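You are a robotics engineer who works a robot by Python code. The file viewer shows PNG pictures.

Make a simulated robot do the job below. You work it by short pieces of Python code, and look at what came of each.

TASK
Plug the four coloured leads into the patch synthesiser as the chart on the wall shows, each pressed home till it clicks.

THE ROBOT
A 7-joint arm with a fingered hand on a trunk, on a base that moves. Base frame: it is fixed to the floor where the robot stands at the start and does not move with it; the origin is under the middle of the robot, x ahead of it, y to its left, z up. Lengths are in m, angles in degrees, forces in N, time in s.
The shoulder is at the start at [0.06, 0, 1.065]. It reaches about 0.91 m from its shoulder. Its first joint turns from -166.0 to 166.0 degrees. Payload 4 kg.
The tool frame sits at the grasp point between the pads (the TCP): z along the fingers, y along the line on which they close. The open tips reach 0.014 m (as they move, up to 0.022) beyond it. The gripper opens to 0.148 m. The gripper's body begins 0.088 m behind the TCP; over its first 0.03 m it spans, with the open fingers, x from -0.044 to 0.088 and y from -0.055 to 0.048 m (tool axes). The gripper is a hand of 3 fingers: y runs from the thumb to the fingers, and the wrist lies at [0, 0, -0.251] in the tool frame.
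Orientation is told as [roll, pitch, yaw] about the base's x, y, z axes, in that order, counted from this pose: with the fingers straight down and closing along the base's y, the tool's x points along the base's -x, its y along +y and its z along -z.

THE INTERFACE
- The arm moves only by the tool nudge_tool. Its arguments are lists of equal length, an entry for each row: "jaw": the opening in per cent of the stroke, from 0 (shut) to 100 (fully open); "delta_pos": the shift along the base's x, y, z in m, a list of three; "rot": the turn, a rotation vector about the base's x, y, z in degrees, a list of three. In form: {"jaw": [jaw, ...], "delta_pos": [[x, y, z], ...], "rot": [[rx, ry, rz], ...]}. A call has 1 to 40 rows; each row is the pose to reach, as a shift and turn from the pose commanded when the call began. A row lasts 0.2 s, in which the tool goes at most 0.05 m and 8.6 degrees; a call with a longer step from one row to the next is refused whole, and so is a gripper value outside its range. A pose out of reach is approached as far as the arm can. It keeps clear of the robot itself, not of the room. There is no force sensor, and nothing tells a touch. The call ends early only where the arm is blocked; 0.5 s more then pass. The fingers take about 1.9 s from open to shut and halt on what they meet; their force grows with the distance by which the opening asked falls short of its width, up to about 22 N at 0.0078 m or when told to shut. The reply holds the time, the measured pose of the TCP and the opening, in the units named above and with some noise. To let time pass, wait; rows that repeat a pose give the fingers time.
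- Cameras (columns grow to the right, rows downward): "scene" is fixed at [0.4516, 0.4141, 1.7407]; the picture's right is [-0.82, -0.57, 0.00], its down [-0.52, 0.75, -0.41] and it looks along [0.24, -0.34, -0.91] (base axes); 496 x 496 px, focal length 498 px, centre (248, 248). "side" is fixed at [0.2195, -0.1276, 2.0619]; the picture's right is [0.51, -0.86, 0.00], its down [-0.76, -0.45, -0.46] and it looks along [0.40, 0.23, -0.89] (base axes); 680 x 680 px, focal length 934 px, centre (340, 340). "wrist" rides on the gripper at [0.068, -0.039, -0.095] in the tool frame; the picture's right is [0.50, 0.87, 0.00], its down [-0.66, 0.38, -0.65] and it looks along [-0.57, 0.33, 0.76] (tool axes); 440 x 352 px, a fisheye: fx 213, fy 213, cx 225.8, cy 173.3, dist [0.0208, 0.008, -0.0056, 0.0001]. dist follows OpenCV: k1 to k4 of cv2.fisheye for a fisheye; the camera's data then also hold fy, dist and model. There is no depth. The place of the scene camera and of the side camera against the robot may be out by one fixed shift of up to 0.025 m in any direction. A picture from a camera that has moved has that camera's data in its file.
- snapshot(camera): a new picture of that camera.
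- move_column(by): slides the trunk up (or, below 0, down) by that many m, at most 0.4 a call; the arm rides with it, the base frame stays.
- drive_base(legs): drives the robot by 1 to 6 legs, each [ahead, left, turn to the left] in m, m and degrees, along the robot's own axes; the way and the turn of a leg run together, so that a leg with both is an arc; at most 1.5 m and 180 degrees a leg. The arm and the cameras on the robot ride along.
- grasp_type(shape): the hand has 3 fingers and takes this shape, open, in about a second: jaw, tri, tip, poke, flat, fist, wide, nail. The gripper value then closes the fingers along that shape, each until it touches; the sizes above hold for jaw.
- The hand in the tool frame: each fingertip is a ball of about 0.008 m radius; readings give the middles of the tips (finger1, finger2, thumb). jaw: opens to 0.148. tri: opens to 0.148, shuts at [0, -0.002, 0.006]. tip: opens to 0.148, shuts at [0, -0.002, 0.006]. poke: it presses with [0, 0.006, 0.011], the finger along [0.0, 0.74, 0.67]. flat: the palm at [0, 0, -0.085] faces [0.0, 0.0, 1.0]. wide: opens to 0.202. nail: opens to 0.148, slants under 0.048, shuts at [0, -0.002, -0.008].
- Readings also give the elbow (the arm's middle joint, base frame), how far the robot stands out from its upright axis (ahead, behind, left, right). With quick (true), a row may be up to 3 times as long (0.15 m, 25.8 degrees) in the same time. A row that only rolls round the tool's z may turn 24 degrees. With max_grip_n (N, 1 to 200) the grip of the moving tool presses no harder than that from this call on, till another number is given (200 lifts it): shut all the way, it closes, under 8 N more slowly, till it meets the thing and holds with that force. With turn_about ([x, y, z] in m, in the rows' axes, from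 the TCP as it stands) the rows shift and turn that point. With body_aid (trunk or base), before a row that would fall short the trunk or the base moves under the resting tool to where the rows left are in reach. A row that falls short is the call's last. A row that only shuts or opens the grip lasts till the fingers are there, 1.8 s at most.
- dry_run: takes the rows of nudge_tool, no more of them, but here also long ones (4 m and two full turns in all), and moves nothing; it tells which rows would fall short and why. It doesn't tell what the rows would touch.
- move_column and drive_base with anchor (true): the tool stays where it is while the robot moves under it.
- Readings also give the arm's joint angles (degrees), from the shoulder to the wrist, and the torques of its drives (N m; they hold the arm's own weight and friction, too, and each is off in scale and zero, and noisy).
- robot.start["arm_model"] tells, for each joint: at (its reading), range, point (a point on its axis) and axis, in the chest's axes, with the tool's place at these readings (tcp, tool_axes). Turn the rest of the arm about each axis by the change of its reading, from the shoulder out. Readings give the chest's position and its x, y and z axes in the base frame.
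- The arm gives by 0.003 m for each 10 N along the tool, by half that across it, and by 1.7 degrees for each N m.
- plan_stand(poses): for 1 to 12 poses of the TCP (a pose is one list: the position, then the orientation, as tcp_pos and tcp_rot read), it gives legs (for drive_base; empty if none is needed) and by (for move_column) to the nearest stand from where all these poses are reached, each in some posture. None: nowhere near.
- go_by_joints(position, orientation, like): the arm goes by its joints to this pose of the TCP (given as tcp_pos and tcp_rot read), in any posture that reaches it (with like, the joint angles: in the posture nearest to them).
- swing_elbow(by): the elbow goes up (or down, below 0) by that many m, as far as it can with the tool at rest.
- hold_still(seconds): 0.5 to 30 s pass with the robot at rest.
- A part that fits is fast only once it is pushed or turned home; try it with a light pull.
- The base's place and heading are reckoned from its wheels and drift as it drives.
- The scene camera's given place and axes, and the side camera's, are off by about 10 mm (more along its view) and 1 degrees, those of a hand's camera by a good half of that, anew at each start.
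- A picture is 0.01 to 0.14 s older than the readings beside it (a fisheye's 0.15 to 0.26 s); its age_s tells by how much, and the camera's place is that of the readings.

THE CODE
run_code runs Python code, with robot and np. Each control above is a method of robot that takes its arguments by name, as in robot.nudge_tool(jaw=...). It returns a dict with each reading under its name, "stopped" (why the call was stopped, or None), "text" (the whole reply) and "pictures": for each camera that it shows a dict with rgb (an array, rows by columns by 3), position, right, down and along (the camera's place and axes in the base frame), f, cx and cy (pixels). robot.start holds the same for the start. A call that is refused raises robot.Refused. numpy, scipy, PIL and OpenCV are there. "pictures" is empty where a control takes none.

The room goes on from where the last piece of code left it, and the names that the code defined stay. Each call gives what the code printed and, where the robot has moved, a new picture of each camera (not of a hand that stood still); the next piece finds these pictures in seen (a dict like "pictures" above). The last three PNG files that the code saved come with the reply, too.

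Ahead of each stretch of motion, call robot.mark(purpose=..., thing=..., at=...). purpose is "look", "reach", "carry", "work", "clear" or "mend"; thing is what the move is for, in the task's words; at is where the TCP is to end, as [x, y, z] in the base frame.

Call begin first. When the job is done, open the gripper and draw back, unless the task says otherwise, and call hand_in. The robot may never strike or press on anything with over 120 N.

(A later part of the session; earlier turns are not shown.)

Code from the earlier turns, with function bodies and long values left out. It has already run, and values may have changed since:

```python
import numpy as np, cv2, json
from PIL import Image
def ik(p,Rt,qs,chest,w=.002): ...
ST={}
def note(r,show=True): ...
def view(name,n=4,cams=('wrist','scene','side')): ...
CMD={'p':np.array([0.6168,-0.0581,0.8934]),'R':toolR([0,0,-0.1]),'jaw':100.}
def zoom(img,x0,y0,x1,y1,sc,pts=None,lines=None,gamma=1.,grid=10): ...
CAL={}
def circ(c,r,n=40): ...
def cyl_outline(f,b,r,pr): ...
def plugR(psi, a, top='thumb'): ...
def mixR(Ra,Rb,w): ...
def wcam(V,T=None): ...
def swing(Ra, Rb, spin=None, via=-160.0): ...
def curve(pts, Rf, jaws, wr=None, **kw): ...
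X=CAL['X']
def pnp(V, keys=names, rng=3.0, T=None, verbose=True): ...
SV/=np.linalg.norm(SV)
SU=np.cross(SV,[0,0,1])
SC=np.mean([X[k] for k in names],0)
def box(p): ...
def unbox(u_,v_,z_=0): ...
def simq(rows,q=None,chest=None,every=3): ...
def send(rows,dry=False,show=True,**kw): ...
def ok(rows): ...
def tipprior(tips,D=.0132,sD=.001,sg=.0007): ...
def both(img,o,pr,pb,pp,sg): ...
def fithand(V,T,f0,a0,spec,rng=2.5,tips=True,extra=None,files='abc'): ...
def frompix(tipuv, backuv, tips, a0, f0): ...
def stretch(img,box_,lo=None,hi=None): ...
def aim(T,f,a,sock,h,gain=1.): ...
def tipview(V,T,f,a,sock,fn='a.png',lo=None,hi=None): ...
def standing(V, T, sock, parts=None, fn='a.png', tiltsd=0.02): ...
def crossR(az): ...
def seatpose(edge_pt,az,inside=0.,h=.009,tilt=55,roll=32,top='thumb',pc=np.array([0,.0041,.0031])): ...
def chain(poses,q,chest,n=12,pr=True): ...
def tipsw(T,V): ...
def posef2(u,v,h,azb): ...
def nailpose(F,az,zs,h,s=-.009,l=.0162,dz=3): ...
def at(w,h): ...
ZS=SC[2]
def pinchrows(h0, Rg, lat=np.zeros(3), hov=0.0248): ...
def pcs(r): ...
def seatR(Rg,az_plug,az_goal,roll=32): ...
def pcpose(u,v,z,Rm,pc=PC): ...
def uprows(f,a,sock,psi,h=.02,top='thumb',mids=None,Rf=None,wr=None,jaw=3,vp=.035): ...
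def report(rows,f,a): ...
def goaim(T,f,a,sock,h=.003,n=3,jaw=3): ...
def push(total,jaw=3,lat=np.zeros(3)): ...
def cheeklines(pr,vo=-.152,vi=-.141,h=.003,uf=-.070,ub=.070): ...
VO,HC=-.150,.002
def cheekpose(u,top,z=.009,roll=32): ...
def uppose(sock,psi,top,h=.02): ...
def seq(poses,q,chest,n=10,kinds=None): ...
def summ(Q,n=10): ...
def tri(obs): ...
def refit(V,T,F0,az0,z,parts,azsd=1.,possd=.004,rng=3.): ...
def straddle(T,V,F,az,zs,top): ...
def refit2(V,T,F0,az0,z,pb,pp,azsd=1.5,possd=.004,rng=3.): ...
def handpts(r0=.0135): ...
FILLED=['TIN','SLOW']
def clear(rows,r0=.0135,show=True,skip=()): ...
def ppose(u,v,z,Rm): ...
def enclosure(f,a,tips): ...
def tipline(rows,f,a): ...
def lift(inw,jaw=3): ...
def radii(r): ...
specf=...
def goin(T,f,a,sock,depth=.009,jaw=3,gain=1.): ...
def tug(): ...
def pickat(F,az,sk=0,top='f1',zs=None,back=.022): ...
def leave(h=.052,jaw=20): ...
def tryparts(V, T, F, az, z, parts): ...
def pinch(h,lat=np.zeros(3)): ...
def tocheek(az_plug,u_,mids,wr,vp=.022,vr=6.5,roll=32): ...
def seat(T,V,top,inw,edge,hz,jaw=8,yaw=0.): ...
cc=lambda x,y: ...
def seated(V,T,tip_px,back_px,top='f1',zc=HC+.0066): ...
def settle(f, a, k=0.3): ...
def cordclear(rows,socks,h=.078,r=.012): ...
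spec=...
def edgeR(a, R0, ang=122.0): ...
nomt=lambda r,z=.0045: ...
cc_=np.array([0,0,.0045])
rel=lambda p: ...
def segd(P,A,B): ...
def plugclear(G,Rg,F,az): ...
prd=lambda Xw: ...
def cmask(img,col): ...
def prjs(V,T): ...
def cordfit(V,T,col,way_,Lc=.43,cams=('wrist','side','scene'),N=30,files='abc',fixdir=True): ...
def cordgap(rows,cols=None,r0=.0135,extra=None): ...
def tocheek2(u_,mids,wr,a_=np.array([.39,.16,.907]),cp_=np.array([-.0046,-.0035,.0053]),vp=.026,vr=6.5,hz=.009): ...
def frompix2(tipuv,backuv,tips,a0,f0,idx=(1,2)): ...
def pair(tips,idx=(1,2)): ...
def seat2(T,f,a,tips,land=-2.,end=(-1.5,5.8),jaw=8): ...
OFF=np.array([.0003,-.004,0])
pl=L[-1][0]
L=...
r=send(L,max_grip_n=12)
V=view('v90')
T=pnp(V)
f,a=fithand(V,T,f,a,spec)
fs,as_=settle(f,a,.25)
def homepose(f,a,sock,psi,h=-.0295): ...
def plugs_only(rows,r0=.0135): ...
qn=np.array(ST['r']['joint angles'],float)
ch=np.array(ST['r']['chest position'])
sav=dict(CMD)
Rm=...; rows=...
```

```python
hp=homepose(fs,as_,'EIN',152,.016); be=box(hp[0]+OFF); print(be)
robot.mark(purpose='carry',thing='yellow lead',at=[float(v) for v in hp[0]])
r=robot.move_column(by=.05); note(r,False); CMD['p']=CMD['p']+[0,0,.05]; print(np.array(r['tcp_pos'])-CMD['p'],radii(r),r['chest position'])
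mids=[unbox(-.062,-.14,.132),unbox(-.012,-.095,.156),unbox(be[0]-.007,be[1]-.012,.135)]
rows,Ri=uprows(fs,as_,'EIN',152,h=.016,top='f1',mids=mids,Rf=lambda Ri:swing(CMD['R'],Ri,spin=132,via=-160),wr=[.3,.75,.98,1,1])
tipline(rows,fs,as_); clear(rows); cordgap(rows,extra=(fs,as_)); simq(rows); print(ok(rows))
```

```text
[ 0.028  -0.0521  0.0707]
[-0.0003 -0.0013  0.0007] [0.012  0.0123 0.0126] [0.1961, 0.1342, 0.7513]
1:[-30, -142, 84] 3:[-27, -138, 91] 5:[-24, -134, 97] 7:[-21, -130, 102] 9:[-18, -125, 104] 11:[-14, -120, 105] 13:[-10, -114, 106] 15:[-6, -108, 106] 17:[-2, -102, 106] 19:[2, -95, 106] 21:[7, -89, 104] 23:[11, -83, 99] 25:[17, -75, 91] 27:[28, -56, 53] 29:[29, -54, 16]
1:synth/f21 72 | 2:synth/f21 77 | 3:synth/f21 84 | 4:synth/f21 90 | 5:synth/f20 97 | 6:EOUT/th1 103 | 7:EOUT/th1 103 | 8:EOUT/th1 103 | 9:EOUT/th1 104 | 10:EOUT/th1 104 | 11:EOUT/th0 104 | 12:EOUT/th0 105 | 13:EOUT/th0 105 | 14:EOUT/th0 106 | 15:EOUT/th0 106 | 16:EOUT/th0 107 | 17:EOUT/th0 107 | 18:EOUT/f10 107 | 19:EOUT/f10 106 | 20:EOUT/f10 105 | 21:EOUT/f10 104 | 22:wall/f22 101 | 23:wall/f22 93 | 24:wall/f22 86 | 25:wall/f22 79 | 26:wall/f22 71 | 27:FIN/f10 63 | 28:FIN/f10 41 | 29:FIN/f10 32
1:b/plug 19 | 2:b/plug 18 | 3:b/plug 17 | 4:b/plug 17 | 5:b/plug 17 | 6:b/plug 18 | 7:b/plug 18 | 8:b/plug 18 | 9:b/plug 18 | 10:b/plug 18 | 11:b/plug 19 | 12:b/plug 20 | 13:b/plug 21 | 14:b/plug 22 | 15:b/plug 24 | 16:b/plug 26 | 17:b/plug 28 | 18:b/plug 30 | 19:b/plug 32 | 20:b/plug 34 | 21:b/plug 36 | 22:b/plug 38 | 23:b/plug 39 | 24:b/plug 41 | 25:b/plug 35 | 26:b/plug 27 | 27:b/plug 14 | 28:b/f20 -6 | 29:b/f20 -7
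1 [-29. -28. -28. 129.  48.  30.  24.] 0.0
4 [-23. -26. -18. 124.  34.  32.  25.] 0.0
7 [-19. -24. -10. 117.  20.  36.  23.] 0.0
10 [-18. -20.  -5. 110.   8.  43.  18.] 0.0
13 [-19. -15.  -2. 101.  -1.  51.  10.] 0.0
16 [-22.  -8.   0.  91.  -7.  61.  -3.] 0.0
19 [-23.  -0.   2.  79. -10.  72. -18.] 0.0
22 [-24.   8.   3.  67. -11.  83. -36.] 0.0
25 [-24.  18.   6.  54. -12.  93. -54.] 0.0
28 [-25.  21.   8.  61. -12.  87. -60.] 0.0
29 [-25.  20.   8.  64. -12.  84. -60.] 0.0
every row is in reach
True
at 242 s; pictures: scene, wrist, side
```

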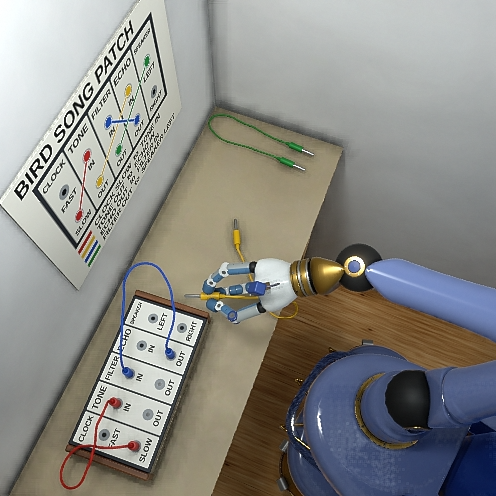

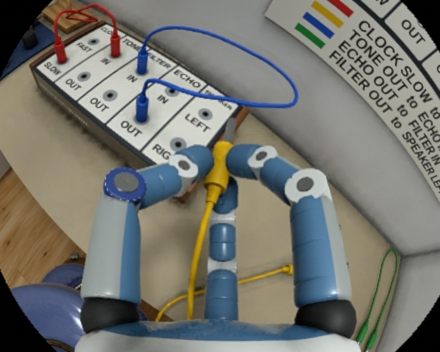

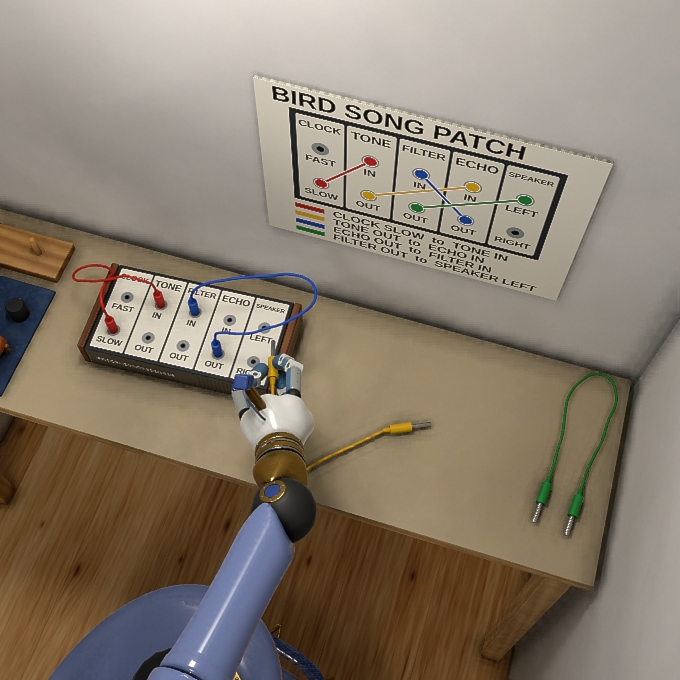

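```python
pe=rows[-1][0]
pts=[m-OFF for m in mids]+[pe+[0,0,.018]-.008*SU-.006*SV,pe]
rows=curve(pts,swing(CMD['R'],Ri,spin=132,via=-160),[3]*5,wr=[.3,.75,.98,1,1],vp=.028)
tipline(rows[-6:],fs,as_); cordgap(rows[-6:],extra=(fs,as_)); print(ok(rows))
r=send(rows); print(radii(r))
V=view('v91'); T=pnp(V); print(T[0]-CMD['p'])
zoom(V['wrist']['f32'],170,90,280,220,8,gamma=.8).save('c.png')
```

```text
1:[18, -75, 94] 3:[22, -64, 71] 5:[24, -57, 24] 6:[29, -54, 16]
1:b/plug 35 | 2:b/plug 29 | 3:b/plug 26 | 4:b/f20 12 | 5:b/f20 -6 | 6:b/f20 -7
every row is in reach
True
t 248.3 err mm [-1.8 -2.1 -1.4] deg [0.  0.1 0.3] w 0.0123 tips [[9.5, 5.5, 4.7], [-10.2, 6.9, 5.2], [-0.1, -14.1, 6.1]] 
  q [-23.9, 19.6, 8.6, 64.5, -12.2, 84.2, -60.0] tau [0.36, -13.54, 0.56, -6.06, -0.1, -0.16, 0.06]
[0.011  0.0123 0.0141]
pnp ['FAST', 'TIN', 'FIN', 'EIN', 'SLOW', 'TOUT', 'FOUT', 'EOUT', 'RIGHT'] shift mm [-0.2 -1.6 -0.9] deg [-0.08 -0.05 -0.56] cost 4.0
[ 0.0001 -0.0043 -0.0005]
at 249 s; pictures: scene, wrist, side, c.png
```

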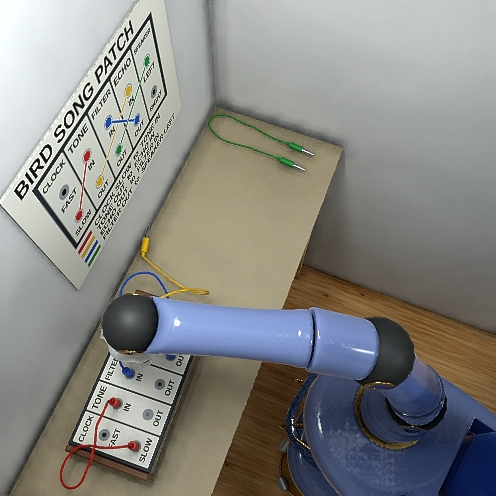

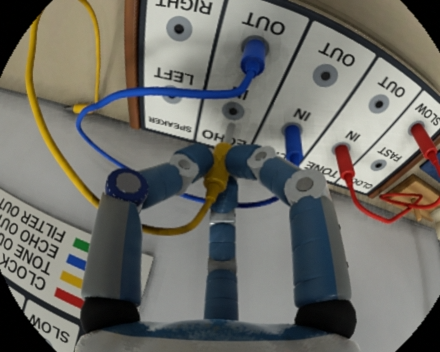

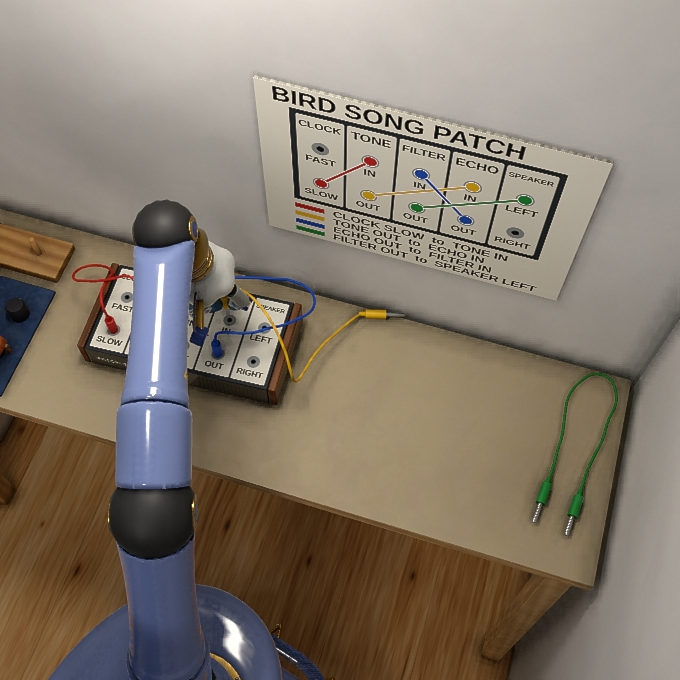

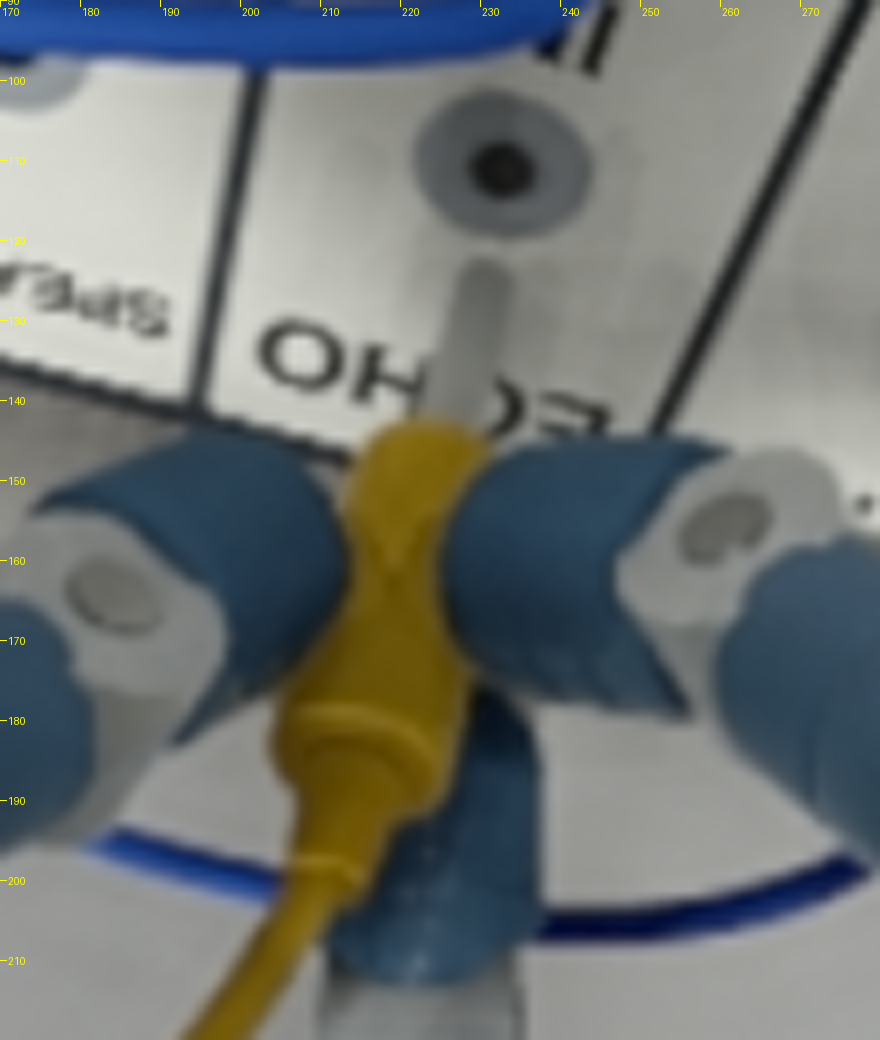

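```python
zoom(V['side']['f32'],220,260,430,400,6).save('d.png')
f,a=frompix(np.array([230.5,125.]),np.array([214.5,184.5]),V['r']['fingertips'],as_,fs); print(f,a)
f,a=fithand(V,T,f,a,specf); enclosure(f,a,V['r']['fingertips'])
tipview(V,T,f,a,'EIN','b.png')
A=zoom(V['side']['f32'],270,280,420,400,5); B=zoom(V['scene']['f32'],110,210,220,310,6)
im=Image.new('RGB',(A.width+B.width,600)); im.paste(A,(0,0)); im.paste(B,(A.width,0)); im.save('c.png')
```

```text
[0.0036 0.0003 0.0269] [0.2054 0.0828 0.9752]
f [0.0043 0.0003 0.0255] a [0.2394 0.0693 0.9684] theta 14.4 tip [0.0113 0.0023 0.0541] cost 18.0 tip dist [0.012  0.0123 0.013 ] axial [-0.0186 -0.0227 -0.0209]
gaps between the tips, round the barrel [105. 134. 121.]
tip vs socket mm [ 1.9  1.1 14.9] axis [ 0.02   0.033 -0.999]
at 249 s; pictures: a.png, b.png, c.png
```

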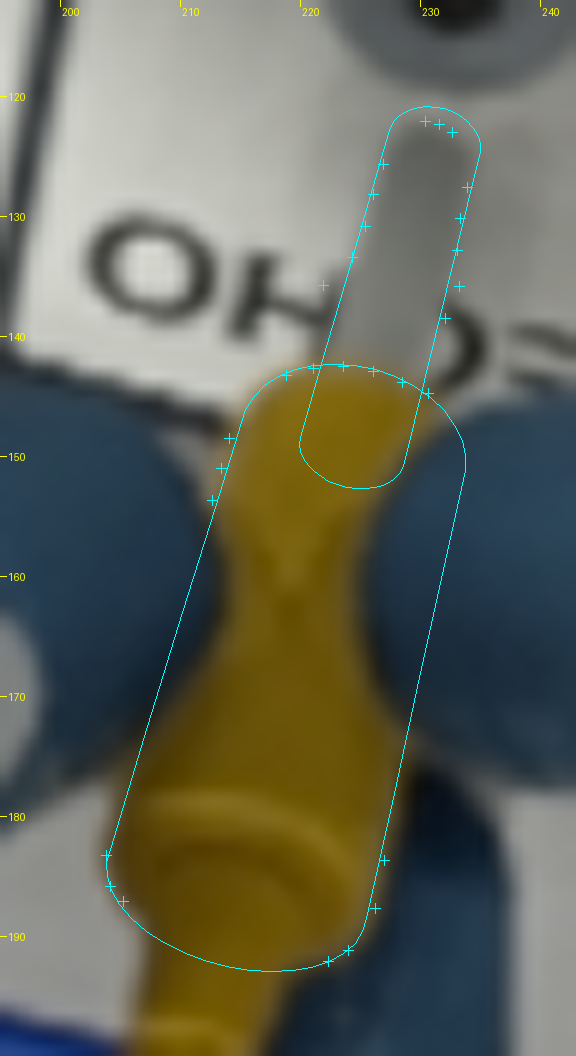

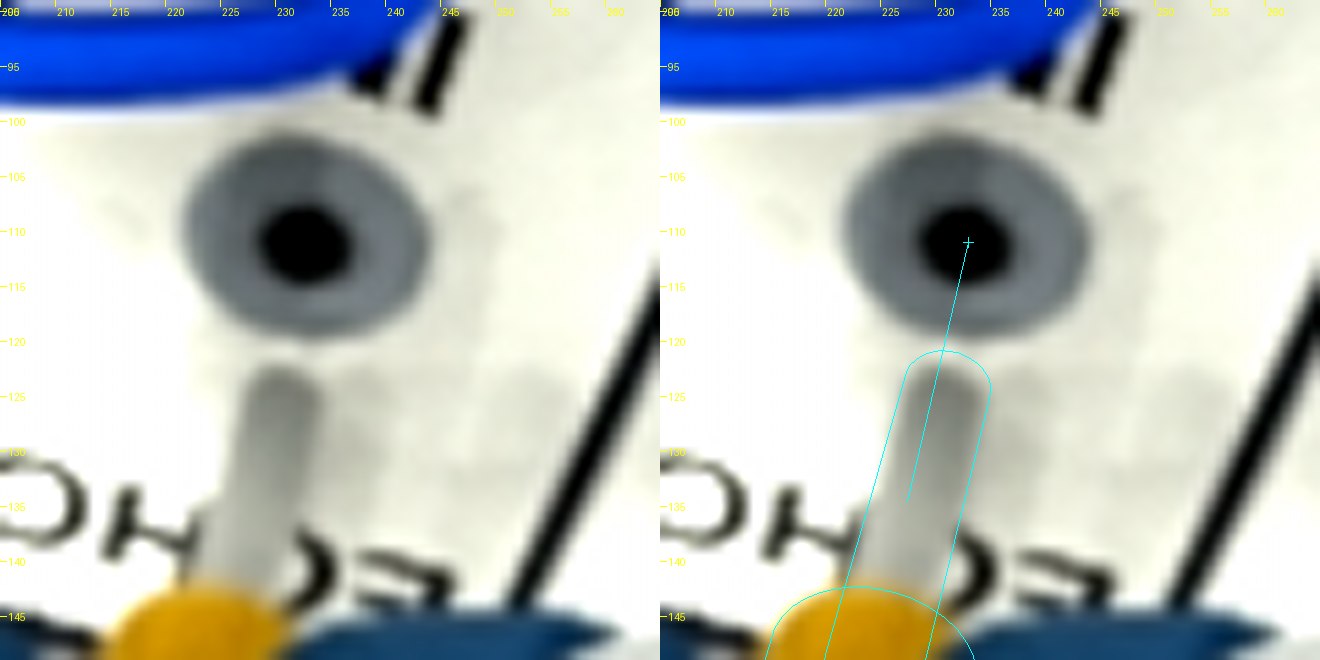

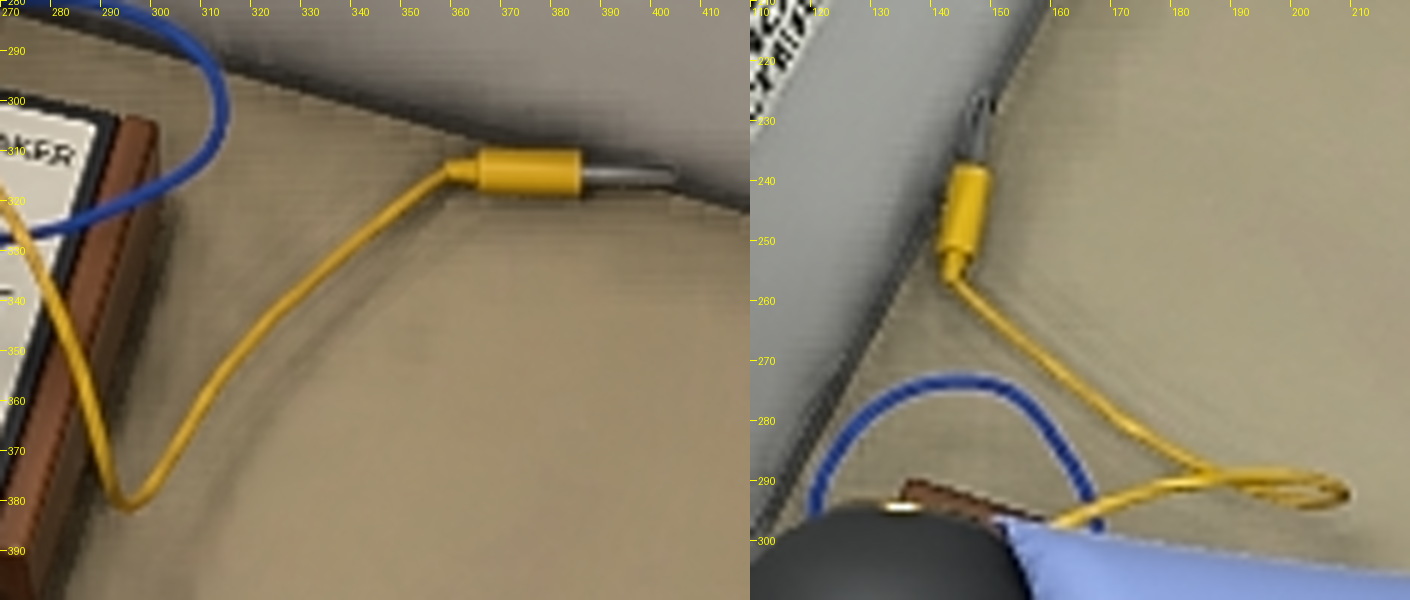

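```python
f0_,a0_=f.copy(),a.copy()
r=goaim(T,f,a,'EIN',.004,n=2); print(radii(r))
V=view('v92'); T=pnp(V)
f,a=fithand(V,T,f,a,specf)
tipview(V,T,f,a,'EIN','b.png')
```

```text
t 249.7 err mm [-0.1 -2.2  0.1] deg [ 0.1 -0.2  0.3] w 0.0122 tips [[9.5, 5.5, 4.7], [-10.2, 6.9, 5.2], [-0.1, -14.1, 6.1]] 
  q [-24.7, 20.8, 8.4, 64.4, -13.5, 84.9, -59.5] tau [0.22, -13.48, 0.36, -6.34, -0.19, -0.19, 0.01]
[0.011  0.0123 0.0141]
pnp ['FAST', 'TIN', 'FIN', 'EIN', 'LEFT', 'SLOW', 'TOUT', 'FOUT', 'EOUT', 'RIGHT'] shift mm [-0.3 -1.7  0.1] deg [-0.05 -0.04 -0.11] cost 2.0
f [0.0042 0.0007 0.0259] a [0.2434 0.0817 0.9665] theta 14.9 tip [0.0114 0.0031 0.0544] cost 14.2 tip dist [0.0121 0.0121 0.0131] axial [-0.0188 -0.023  -0.0214]
tip vs socket mm [0.6 0.9 5.3] axis [-0.001  0.012 -1.   ]
at 250 s; pictures: scene, wrist, side, a.png, b.png
```

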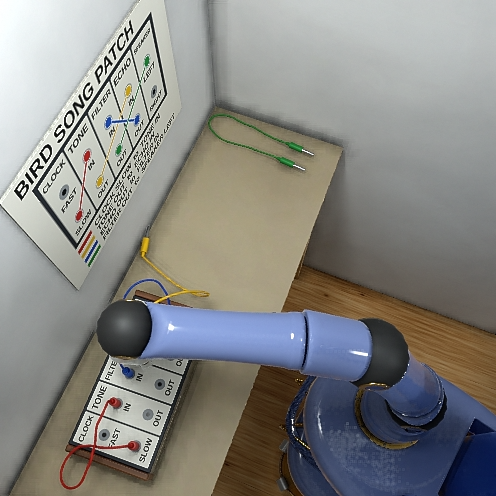

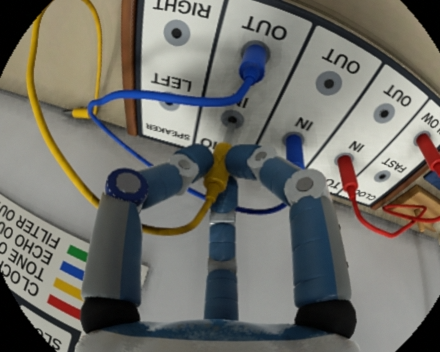

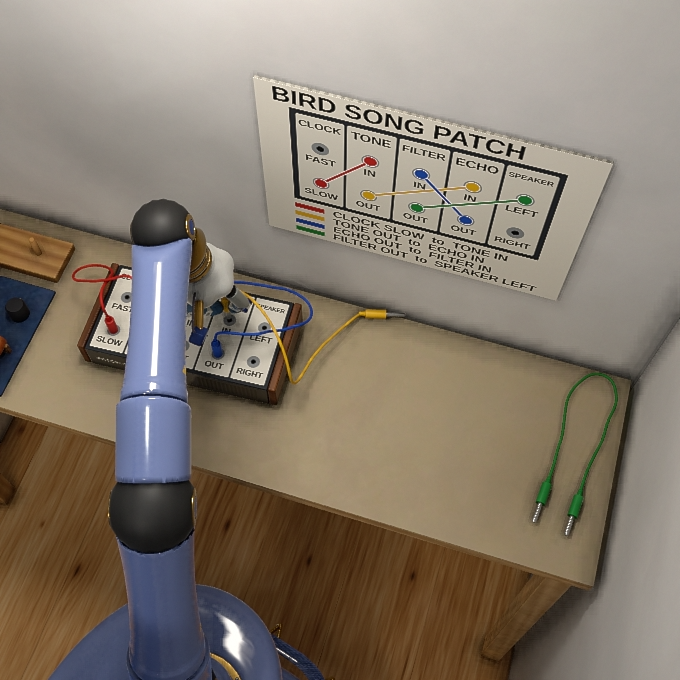

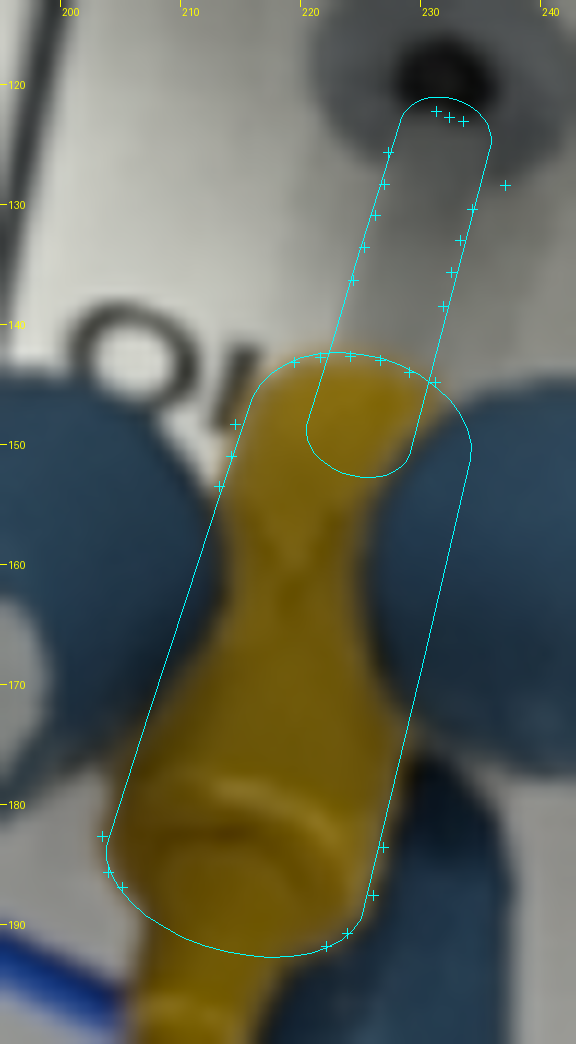

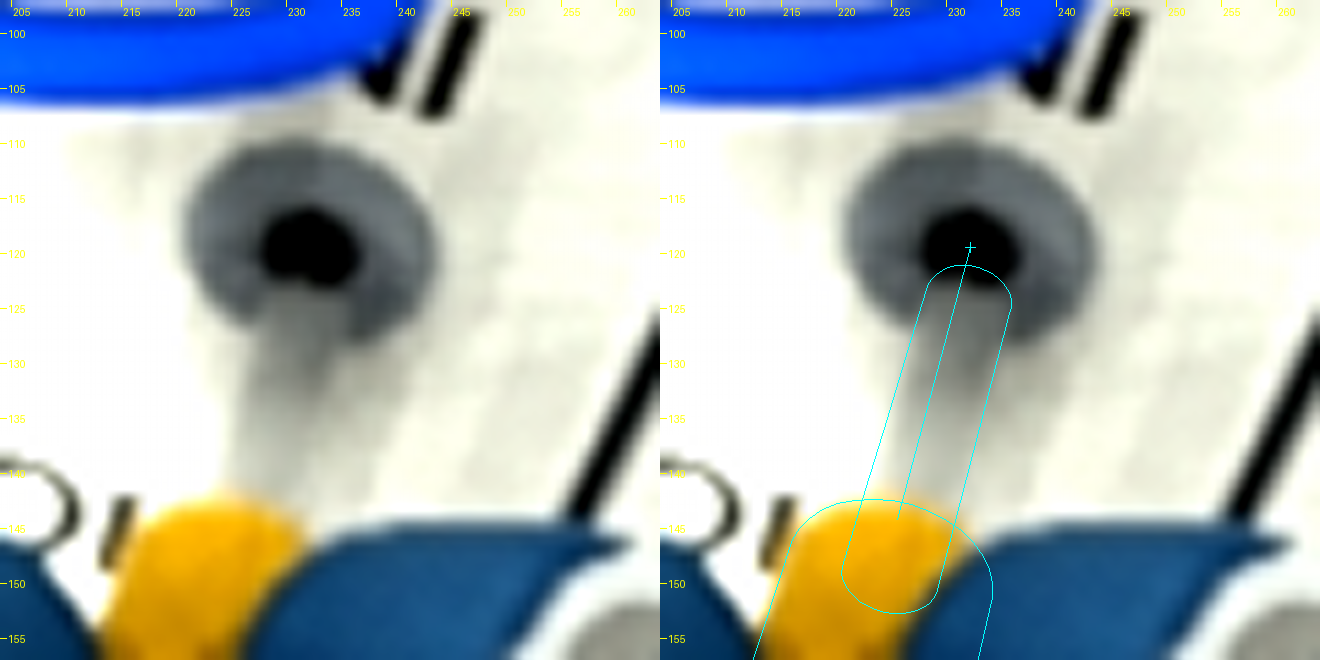

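```python
robot.mark(purpose='work',thing='yellow lead',at=[float(v) for v in CMD['p']-[0,0,.036]])
f=(f+f0_)/2; a=a+a0_; a/=np.linalg.norm(a)
r=goin(T,f,a,'EIN',gain=.8); print(radii(r))
V=view('v93'); T=pnp(V); print(T[0]-CMD['p'])
tipview(V,T,f,a,'EIN','b.png')
```

```text
t 250.8 err mm [-1.1 -1.4  1.3] deg [0.1 0.1 0.2] w 0.0122 tips [[9.5, 5.5, 4.7], [-10.2, 6.9, 5.2], [-0.1, -14.1, 6.1]] 
  q [-24.6, 20.6, 8.4, 67.1, -13.5, 82.9, -59.0] tau [0.13, -14.2, 0.37, -6.19, -0.13, -0.22, 0.02]
[0.011  0.0123 0.0141]
pnp ['FAST', 'TIN', 'FIN', 'EIN', 'LEFT', 'SLOW', 'TOUT', 'FOUT', 'EOUT', 'RIGHT'] shift mm [-0.7 -2.3  1.6] deg [-0.13 -0.   -0.11] cost 7.5
[ 0.0005 -0.0042  0.0022]
tip vs socket mm [-0.2 -0.  -8. ] axis [-0.008  0.002 -1.   ]
at 251 s; pictures: scene, wrist, side, b.png
```

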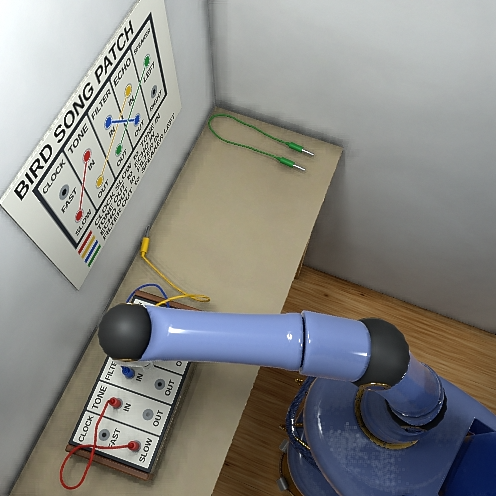

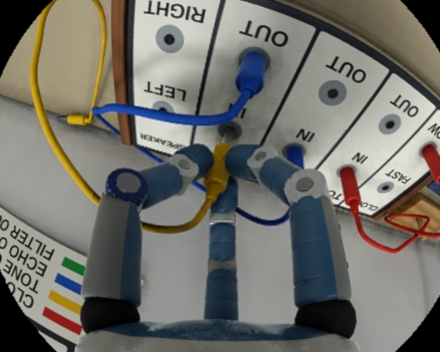

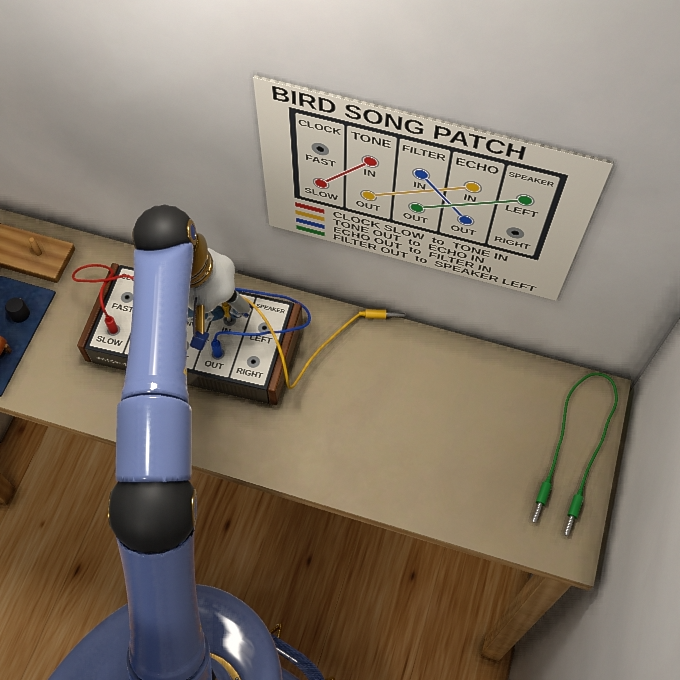

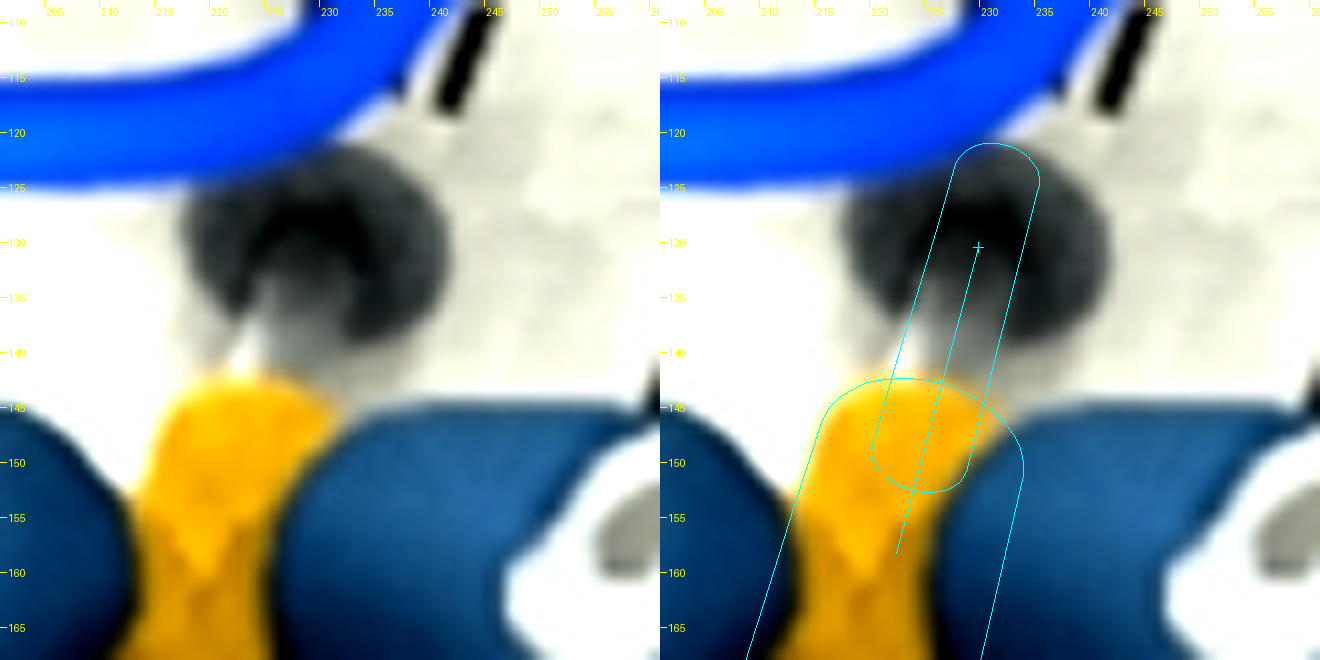

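```python
r=push(.0305); print(radii(r))
V=view('v94'); T=pnp(V); print(T[0]-CMD['p'])
PS2=[('side','Rb',1,-.031,-.028,2),('side','Rb',-1,-.006,-.002,3),('side','Rb',-1,-.032,-.030,1),('front',[-45,-30,-15,0,15]),('back',[-110,-125,110,125])]
standing(V,T,'EIN',parts=PS2)
zoom(V['wrist']['f32'],170,100,280,230,8,gamma=.6).save('c.png')
```

```text
t 252.6 err mm [-0.9 -1.3  9.2] deg [ 0.1 -0.2  0.2] w 0.0127 tips [[8.5, 6.0, 3.7], [-9.7, 6.0, 3.7], [-0.3, -12.7, 5.6]] 
  q [-24.5, 19.8, 8.5, 72.6, -13.8, 78.0, -58.0] tau [-0.27, -3.9, 0.8, 1.62, 0.97, 1.37, 0.1]
[0.0104 0.0114 0.0127]
pnp ['FAST', 'TIN', 'LEFT', 'TOUT', 'FOUT', 'EOUT', 'RIGHT'] shift mm [ 1.2 -1.4  0.7] deg [-0.04  0.04 -0.08] cost 1.5
[ 0.     -0.0039  0.0087]
EIN barrel front over panel mm 1.8 side [0.3 0. ] axis [ 0.122  0.027 -0.992] cost 23.3
at 253 s; pictures: scene, wrist, side, a.png, c.png
```

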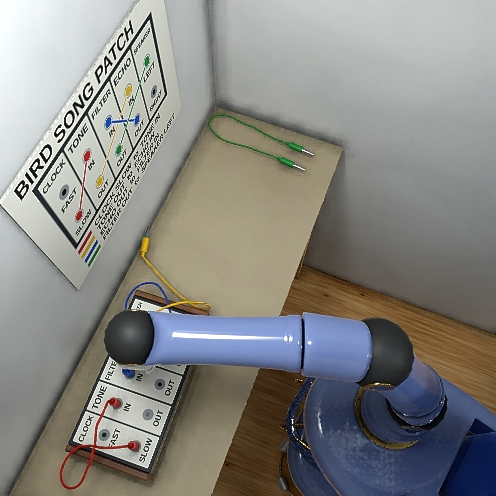

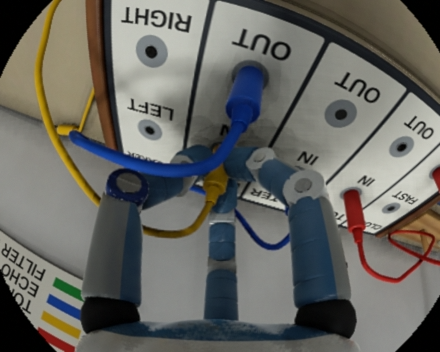

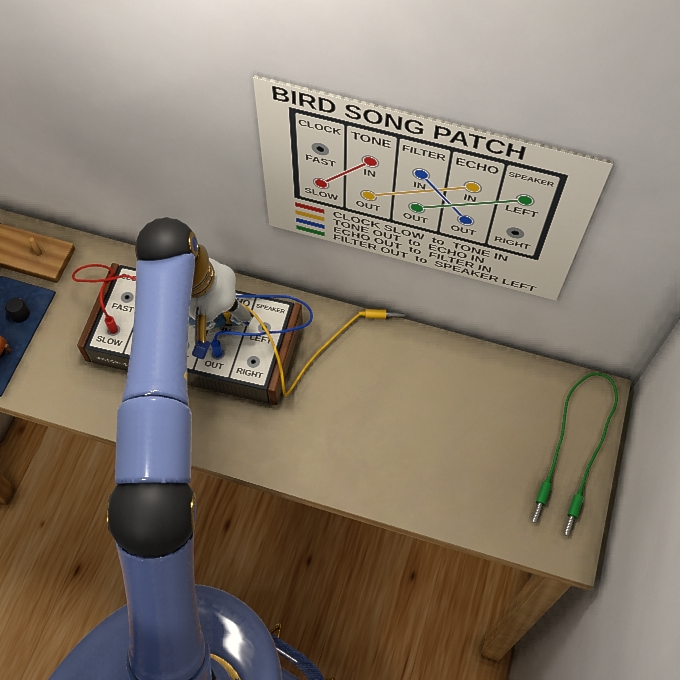

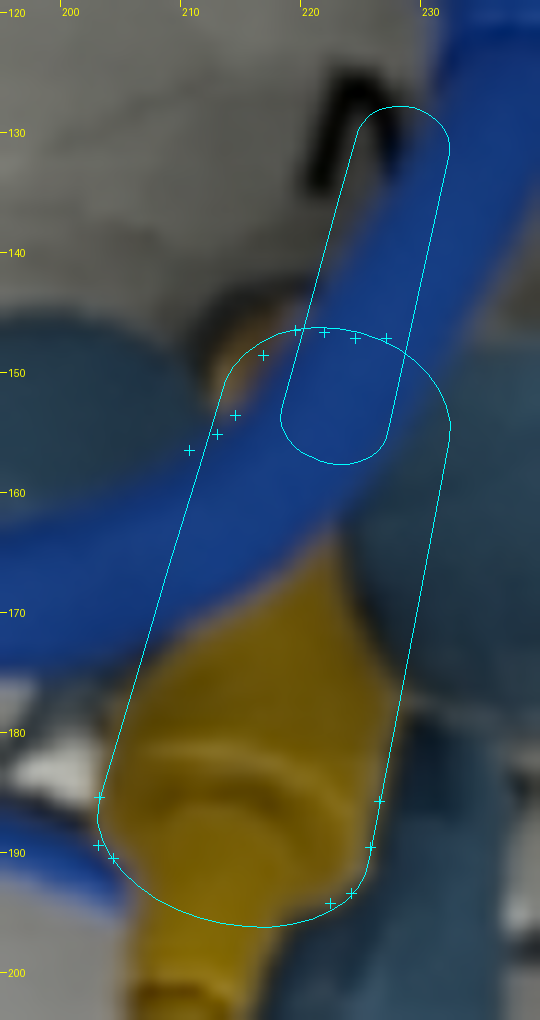

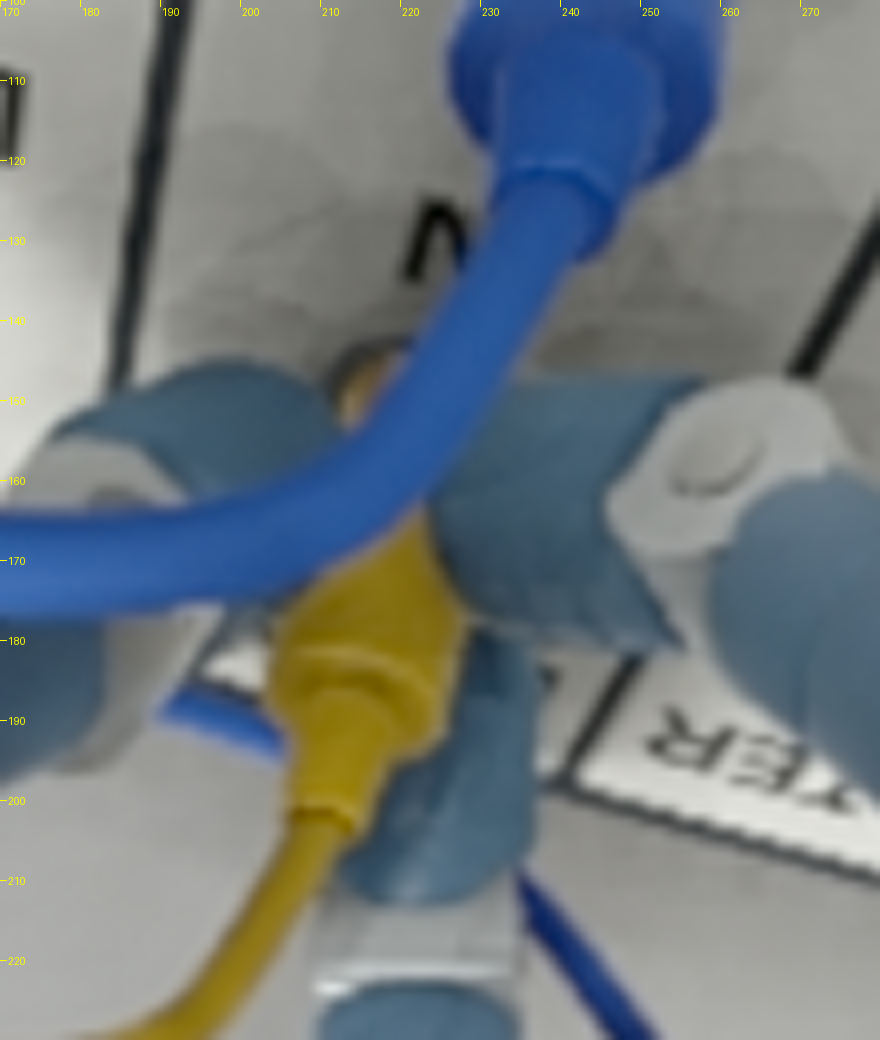

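```python
print(box(T[0]), box(T[0]+T[1]@f))
p0_=CMD['p'].copy(); R_=CMD['R']
r=send([(p0_+[0,0,h],R_,3) for h in(.005,.010,.0132)])
V=view('v95'); T=pnp(V); print(T[0]-CMD['p'],box(T[0]), box(T[0]+T[1]@f))
pr_=wcam(V,T); S_=CAL['X']['EIN']
zoom(V['wrist']['f32'],195,130,245,205,13,gamma=.6,lines=[cyl_outline(S_,S_+[0,0,.032],.0066,pr_)]).save('c.png')
```

```text
[ 0.0271 -0.0518  0.0235] [ 0.0288 -0.0538 -0.0025]
t 253.7 err mm [-1.4 -1.9 -2.8] deg [0.1 0.3 0.2] w 0.0124 tips [[9.0, 6.1, 4.5], [-9.3, 6.5, 5.2], [-0.3, -12.7, 5.6]] 
  q [-24.4, 20.2, 8.5, 71.3, -13.5, 79.3, -58.3] tau [0.66, -18.15, 0.3, -9.18, -0.59, -0.53, 0.05]
pnp ['FAST', 'TIN', 'LEFT', 'TOUT', 'FOUT', 'EOUT', 'RIGHT'] shift mm [ 0.5 -1.7  0.3] deg [-0.04  0.   -0.07] cost 0.7
[ 0.0006 -0.0039 -0.0028] [ 0.0276 -0.052   0.0251] [ 0.029  -0.0539 -0.0008]
at 254 s; pictures: scene, wrist, side, c.png
```

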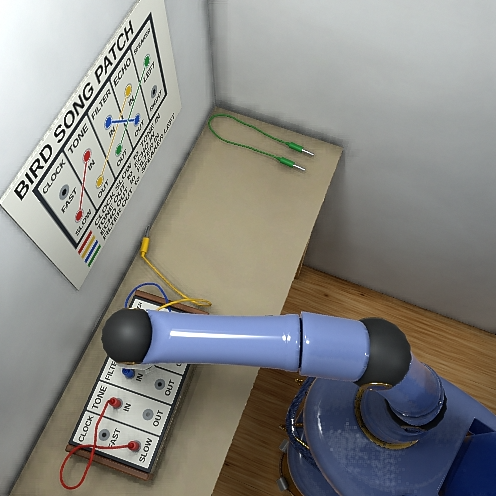

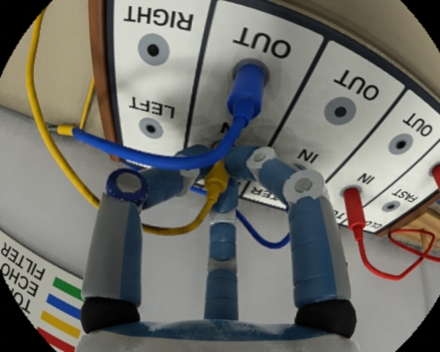

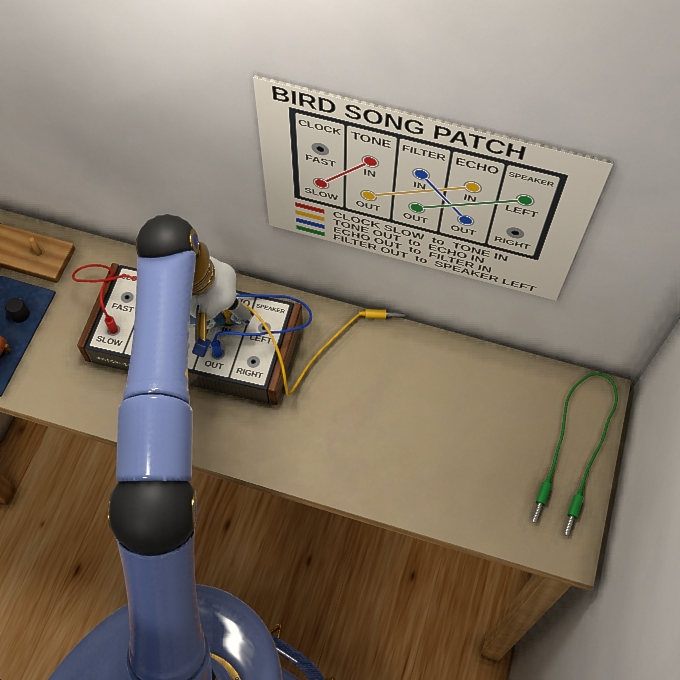

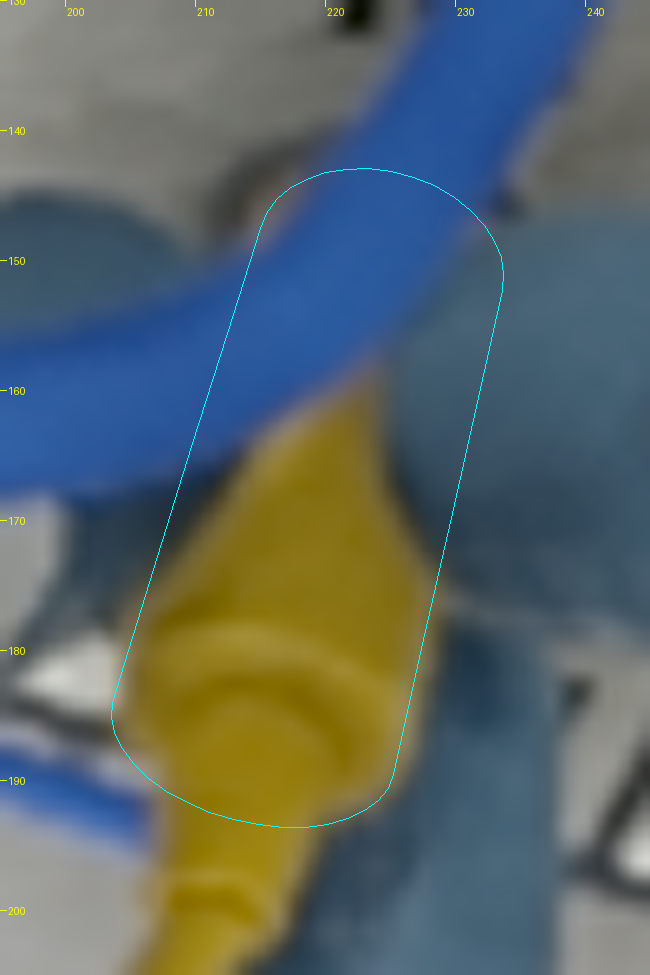

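```python
FILLED.append('EIN')
p0_=CMD['p'].copy(); R_=CMD['R']
rows=[(p0_-[0,0,.0025],R_,20)]+[(p0_+[0,0,z]-du*SU,R_,20) for z,du in((.006,0),(.025,0),(.052,.001),(.074,.005),(.084,.01))]
print(ok(rows))
robot.mark(purpose='clear',thing='yellow lead',at=[float(v) for v in rows[-1][0]])
r=send(rows,max_grip_n=8)
V=view('v96'); T=pnp(V); print(T[0]-CMD['p'])
Image.fromarray(V['wrist']['f32'].clip(0,255).astype(np.uint8)).resize((1100,880),Image.BICUBIC).save('a.png')
A=zoom(V['side']['f32'],200,260,420,410,4); B=zoom(V['scene']['f32'],100,210,230,330,5)
im=Image.new('RGB',(A.width+B.width,600)); im.paste(A,(0,0)); im.paste(B,(A.width,0)); im.save('c.png')
```

```text
every row is in reach
True
t 255.4 err mm [-1.8 -0.2 -0.4] deg [0.1 0.1 0.2] w 0.0312 tips [[20.4, 12.8, 6.3], [-19.1, 11.5, 5.5], [0.8, -23.0, 6.7]] 
  q [-25.5, 22.5, 8.9, 52.2, -14.1, 95.8, -61.1] tau [-0.3, -13.41, 0.2, -6.08, -0.3, -0.09, 0.08]
pnp ['FAST', 'TIN', 'FIN', 'EIN', 'LEFT', 'SLOW', 'TOUT', 'FOUT', 'EOUT', 'RIGHT'] shift mm [ 0.6 -2.3 -0.4] deg [-0.07 -0.05 -0.02] cost 2.1
[-0.0001 -0.0037  0.0012]
at 256 s; pictures: scene, wrist, side, a.png, c.png
```

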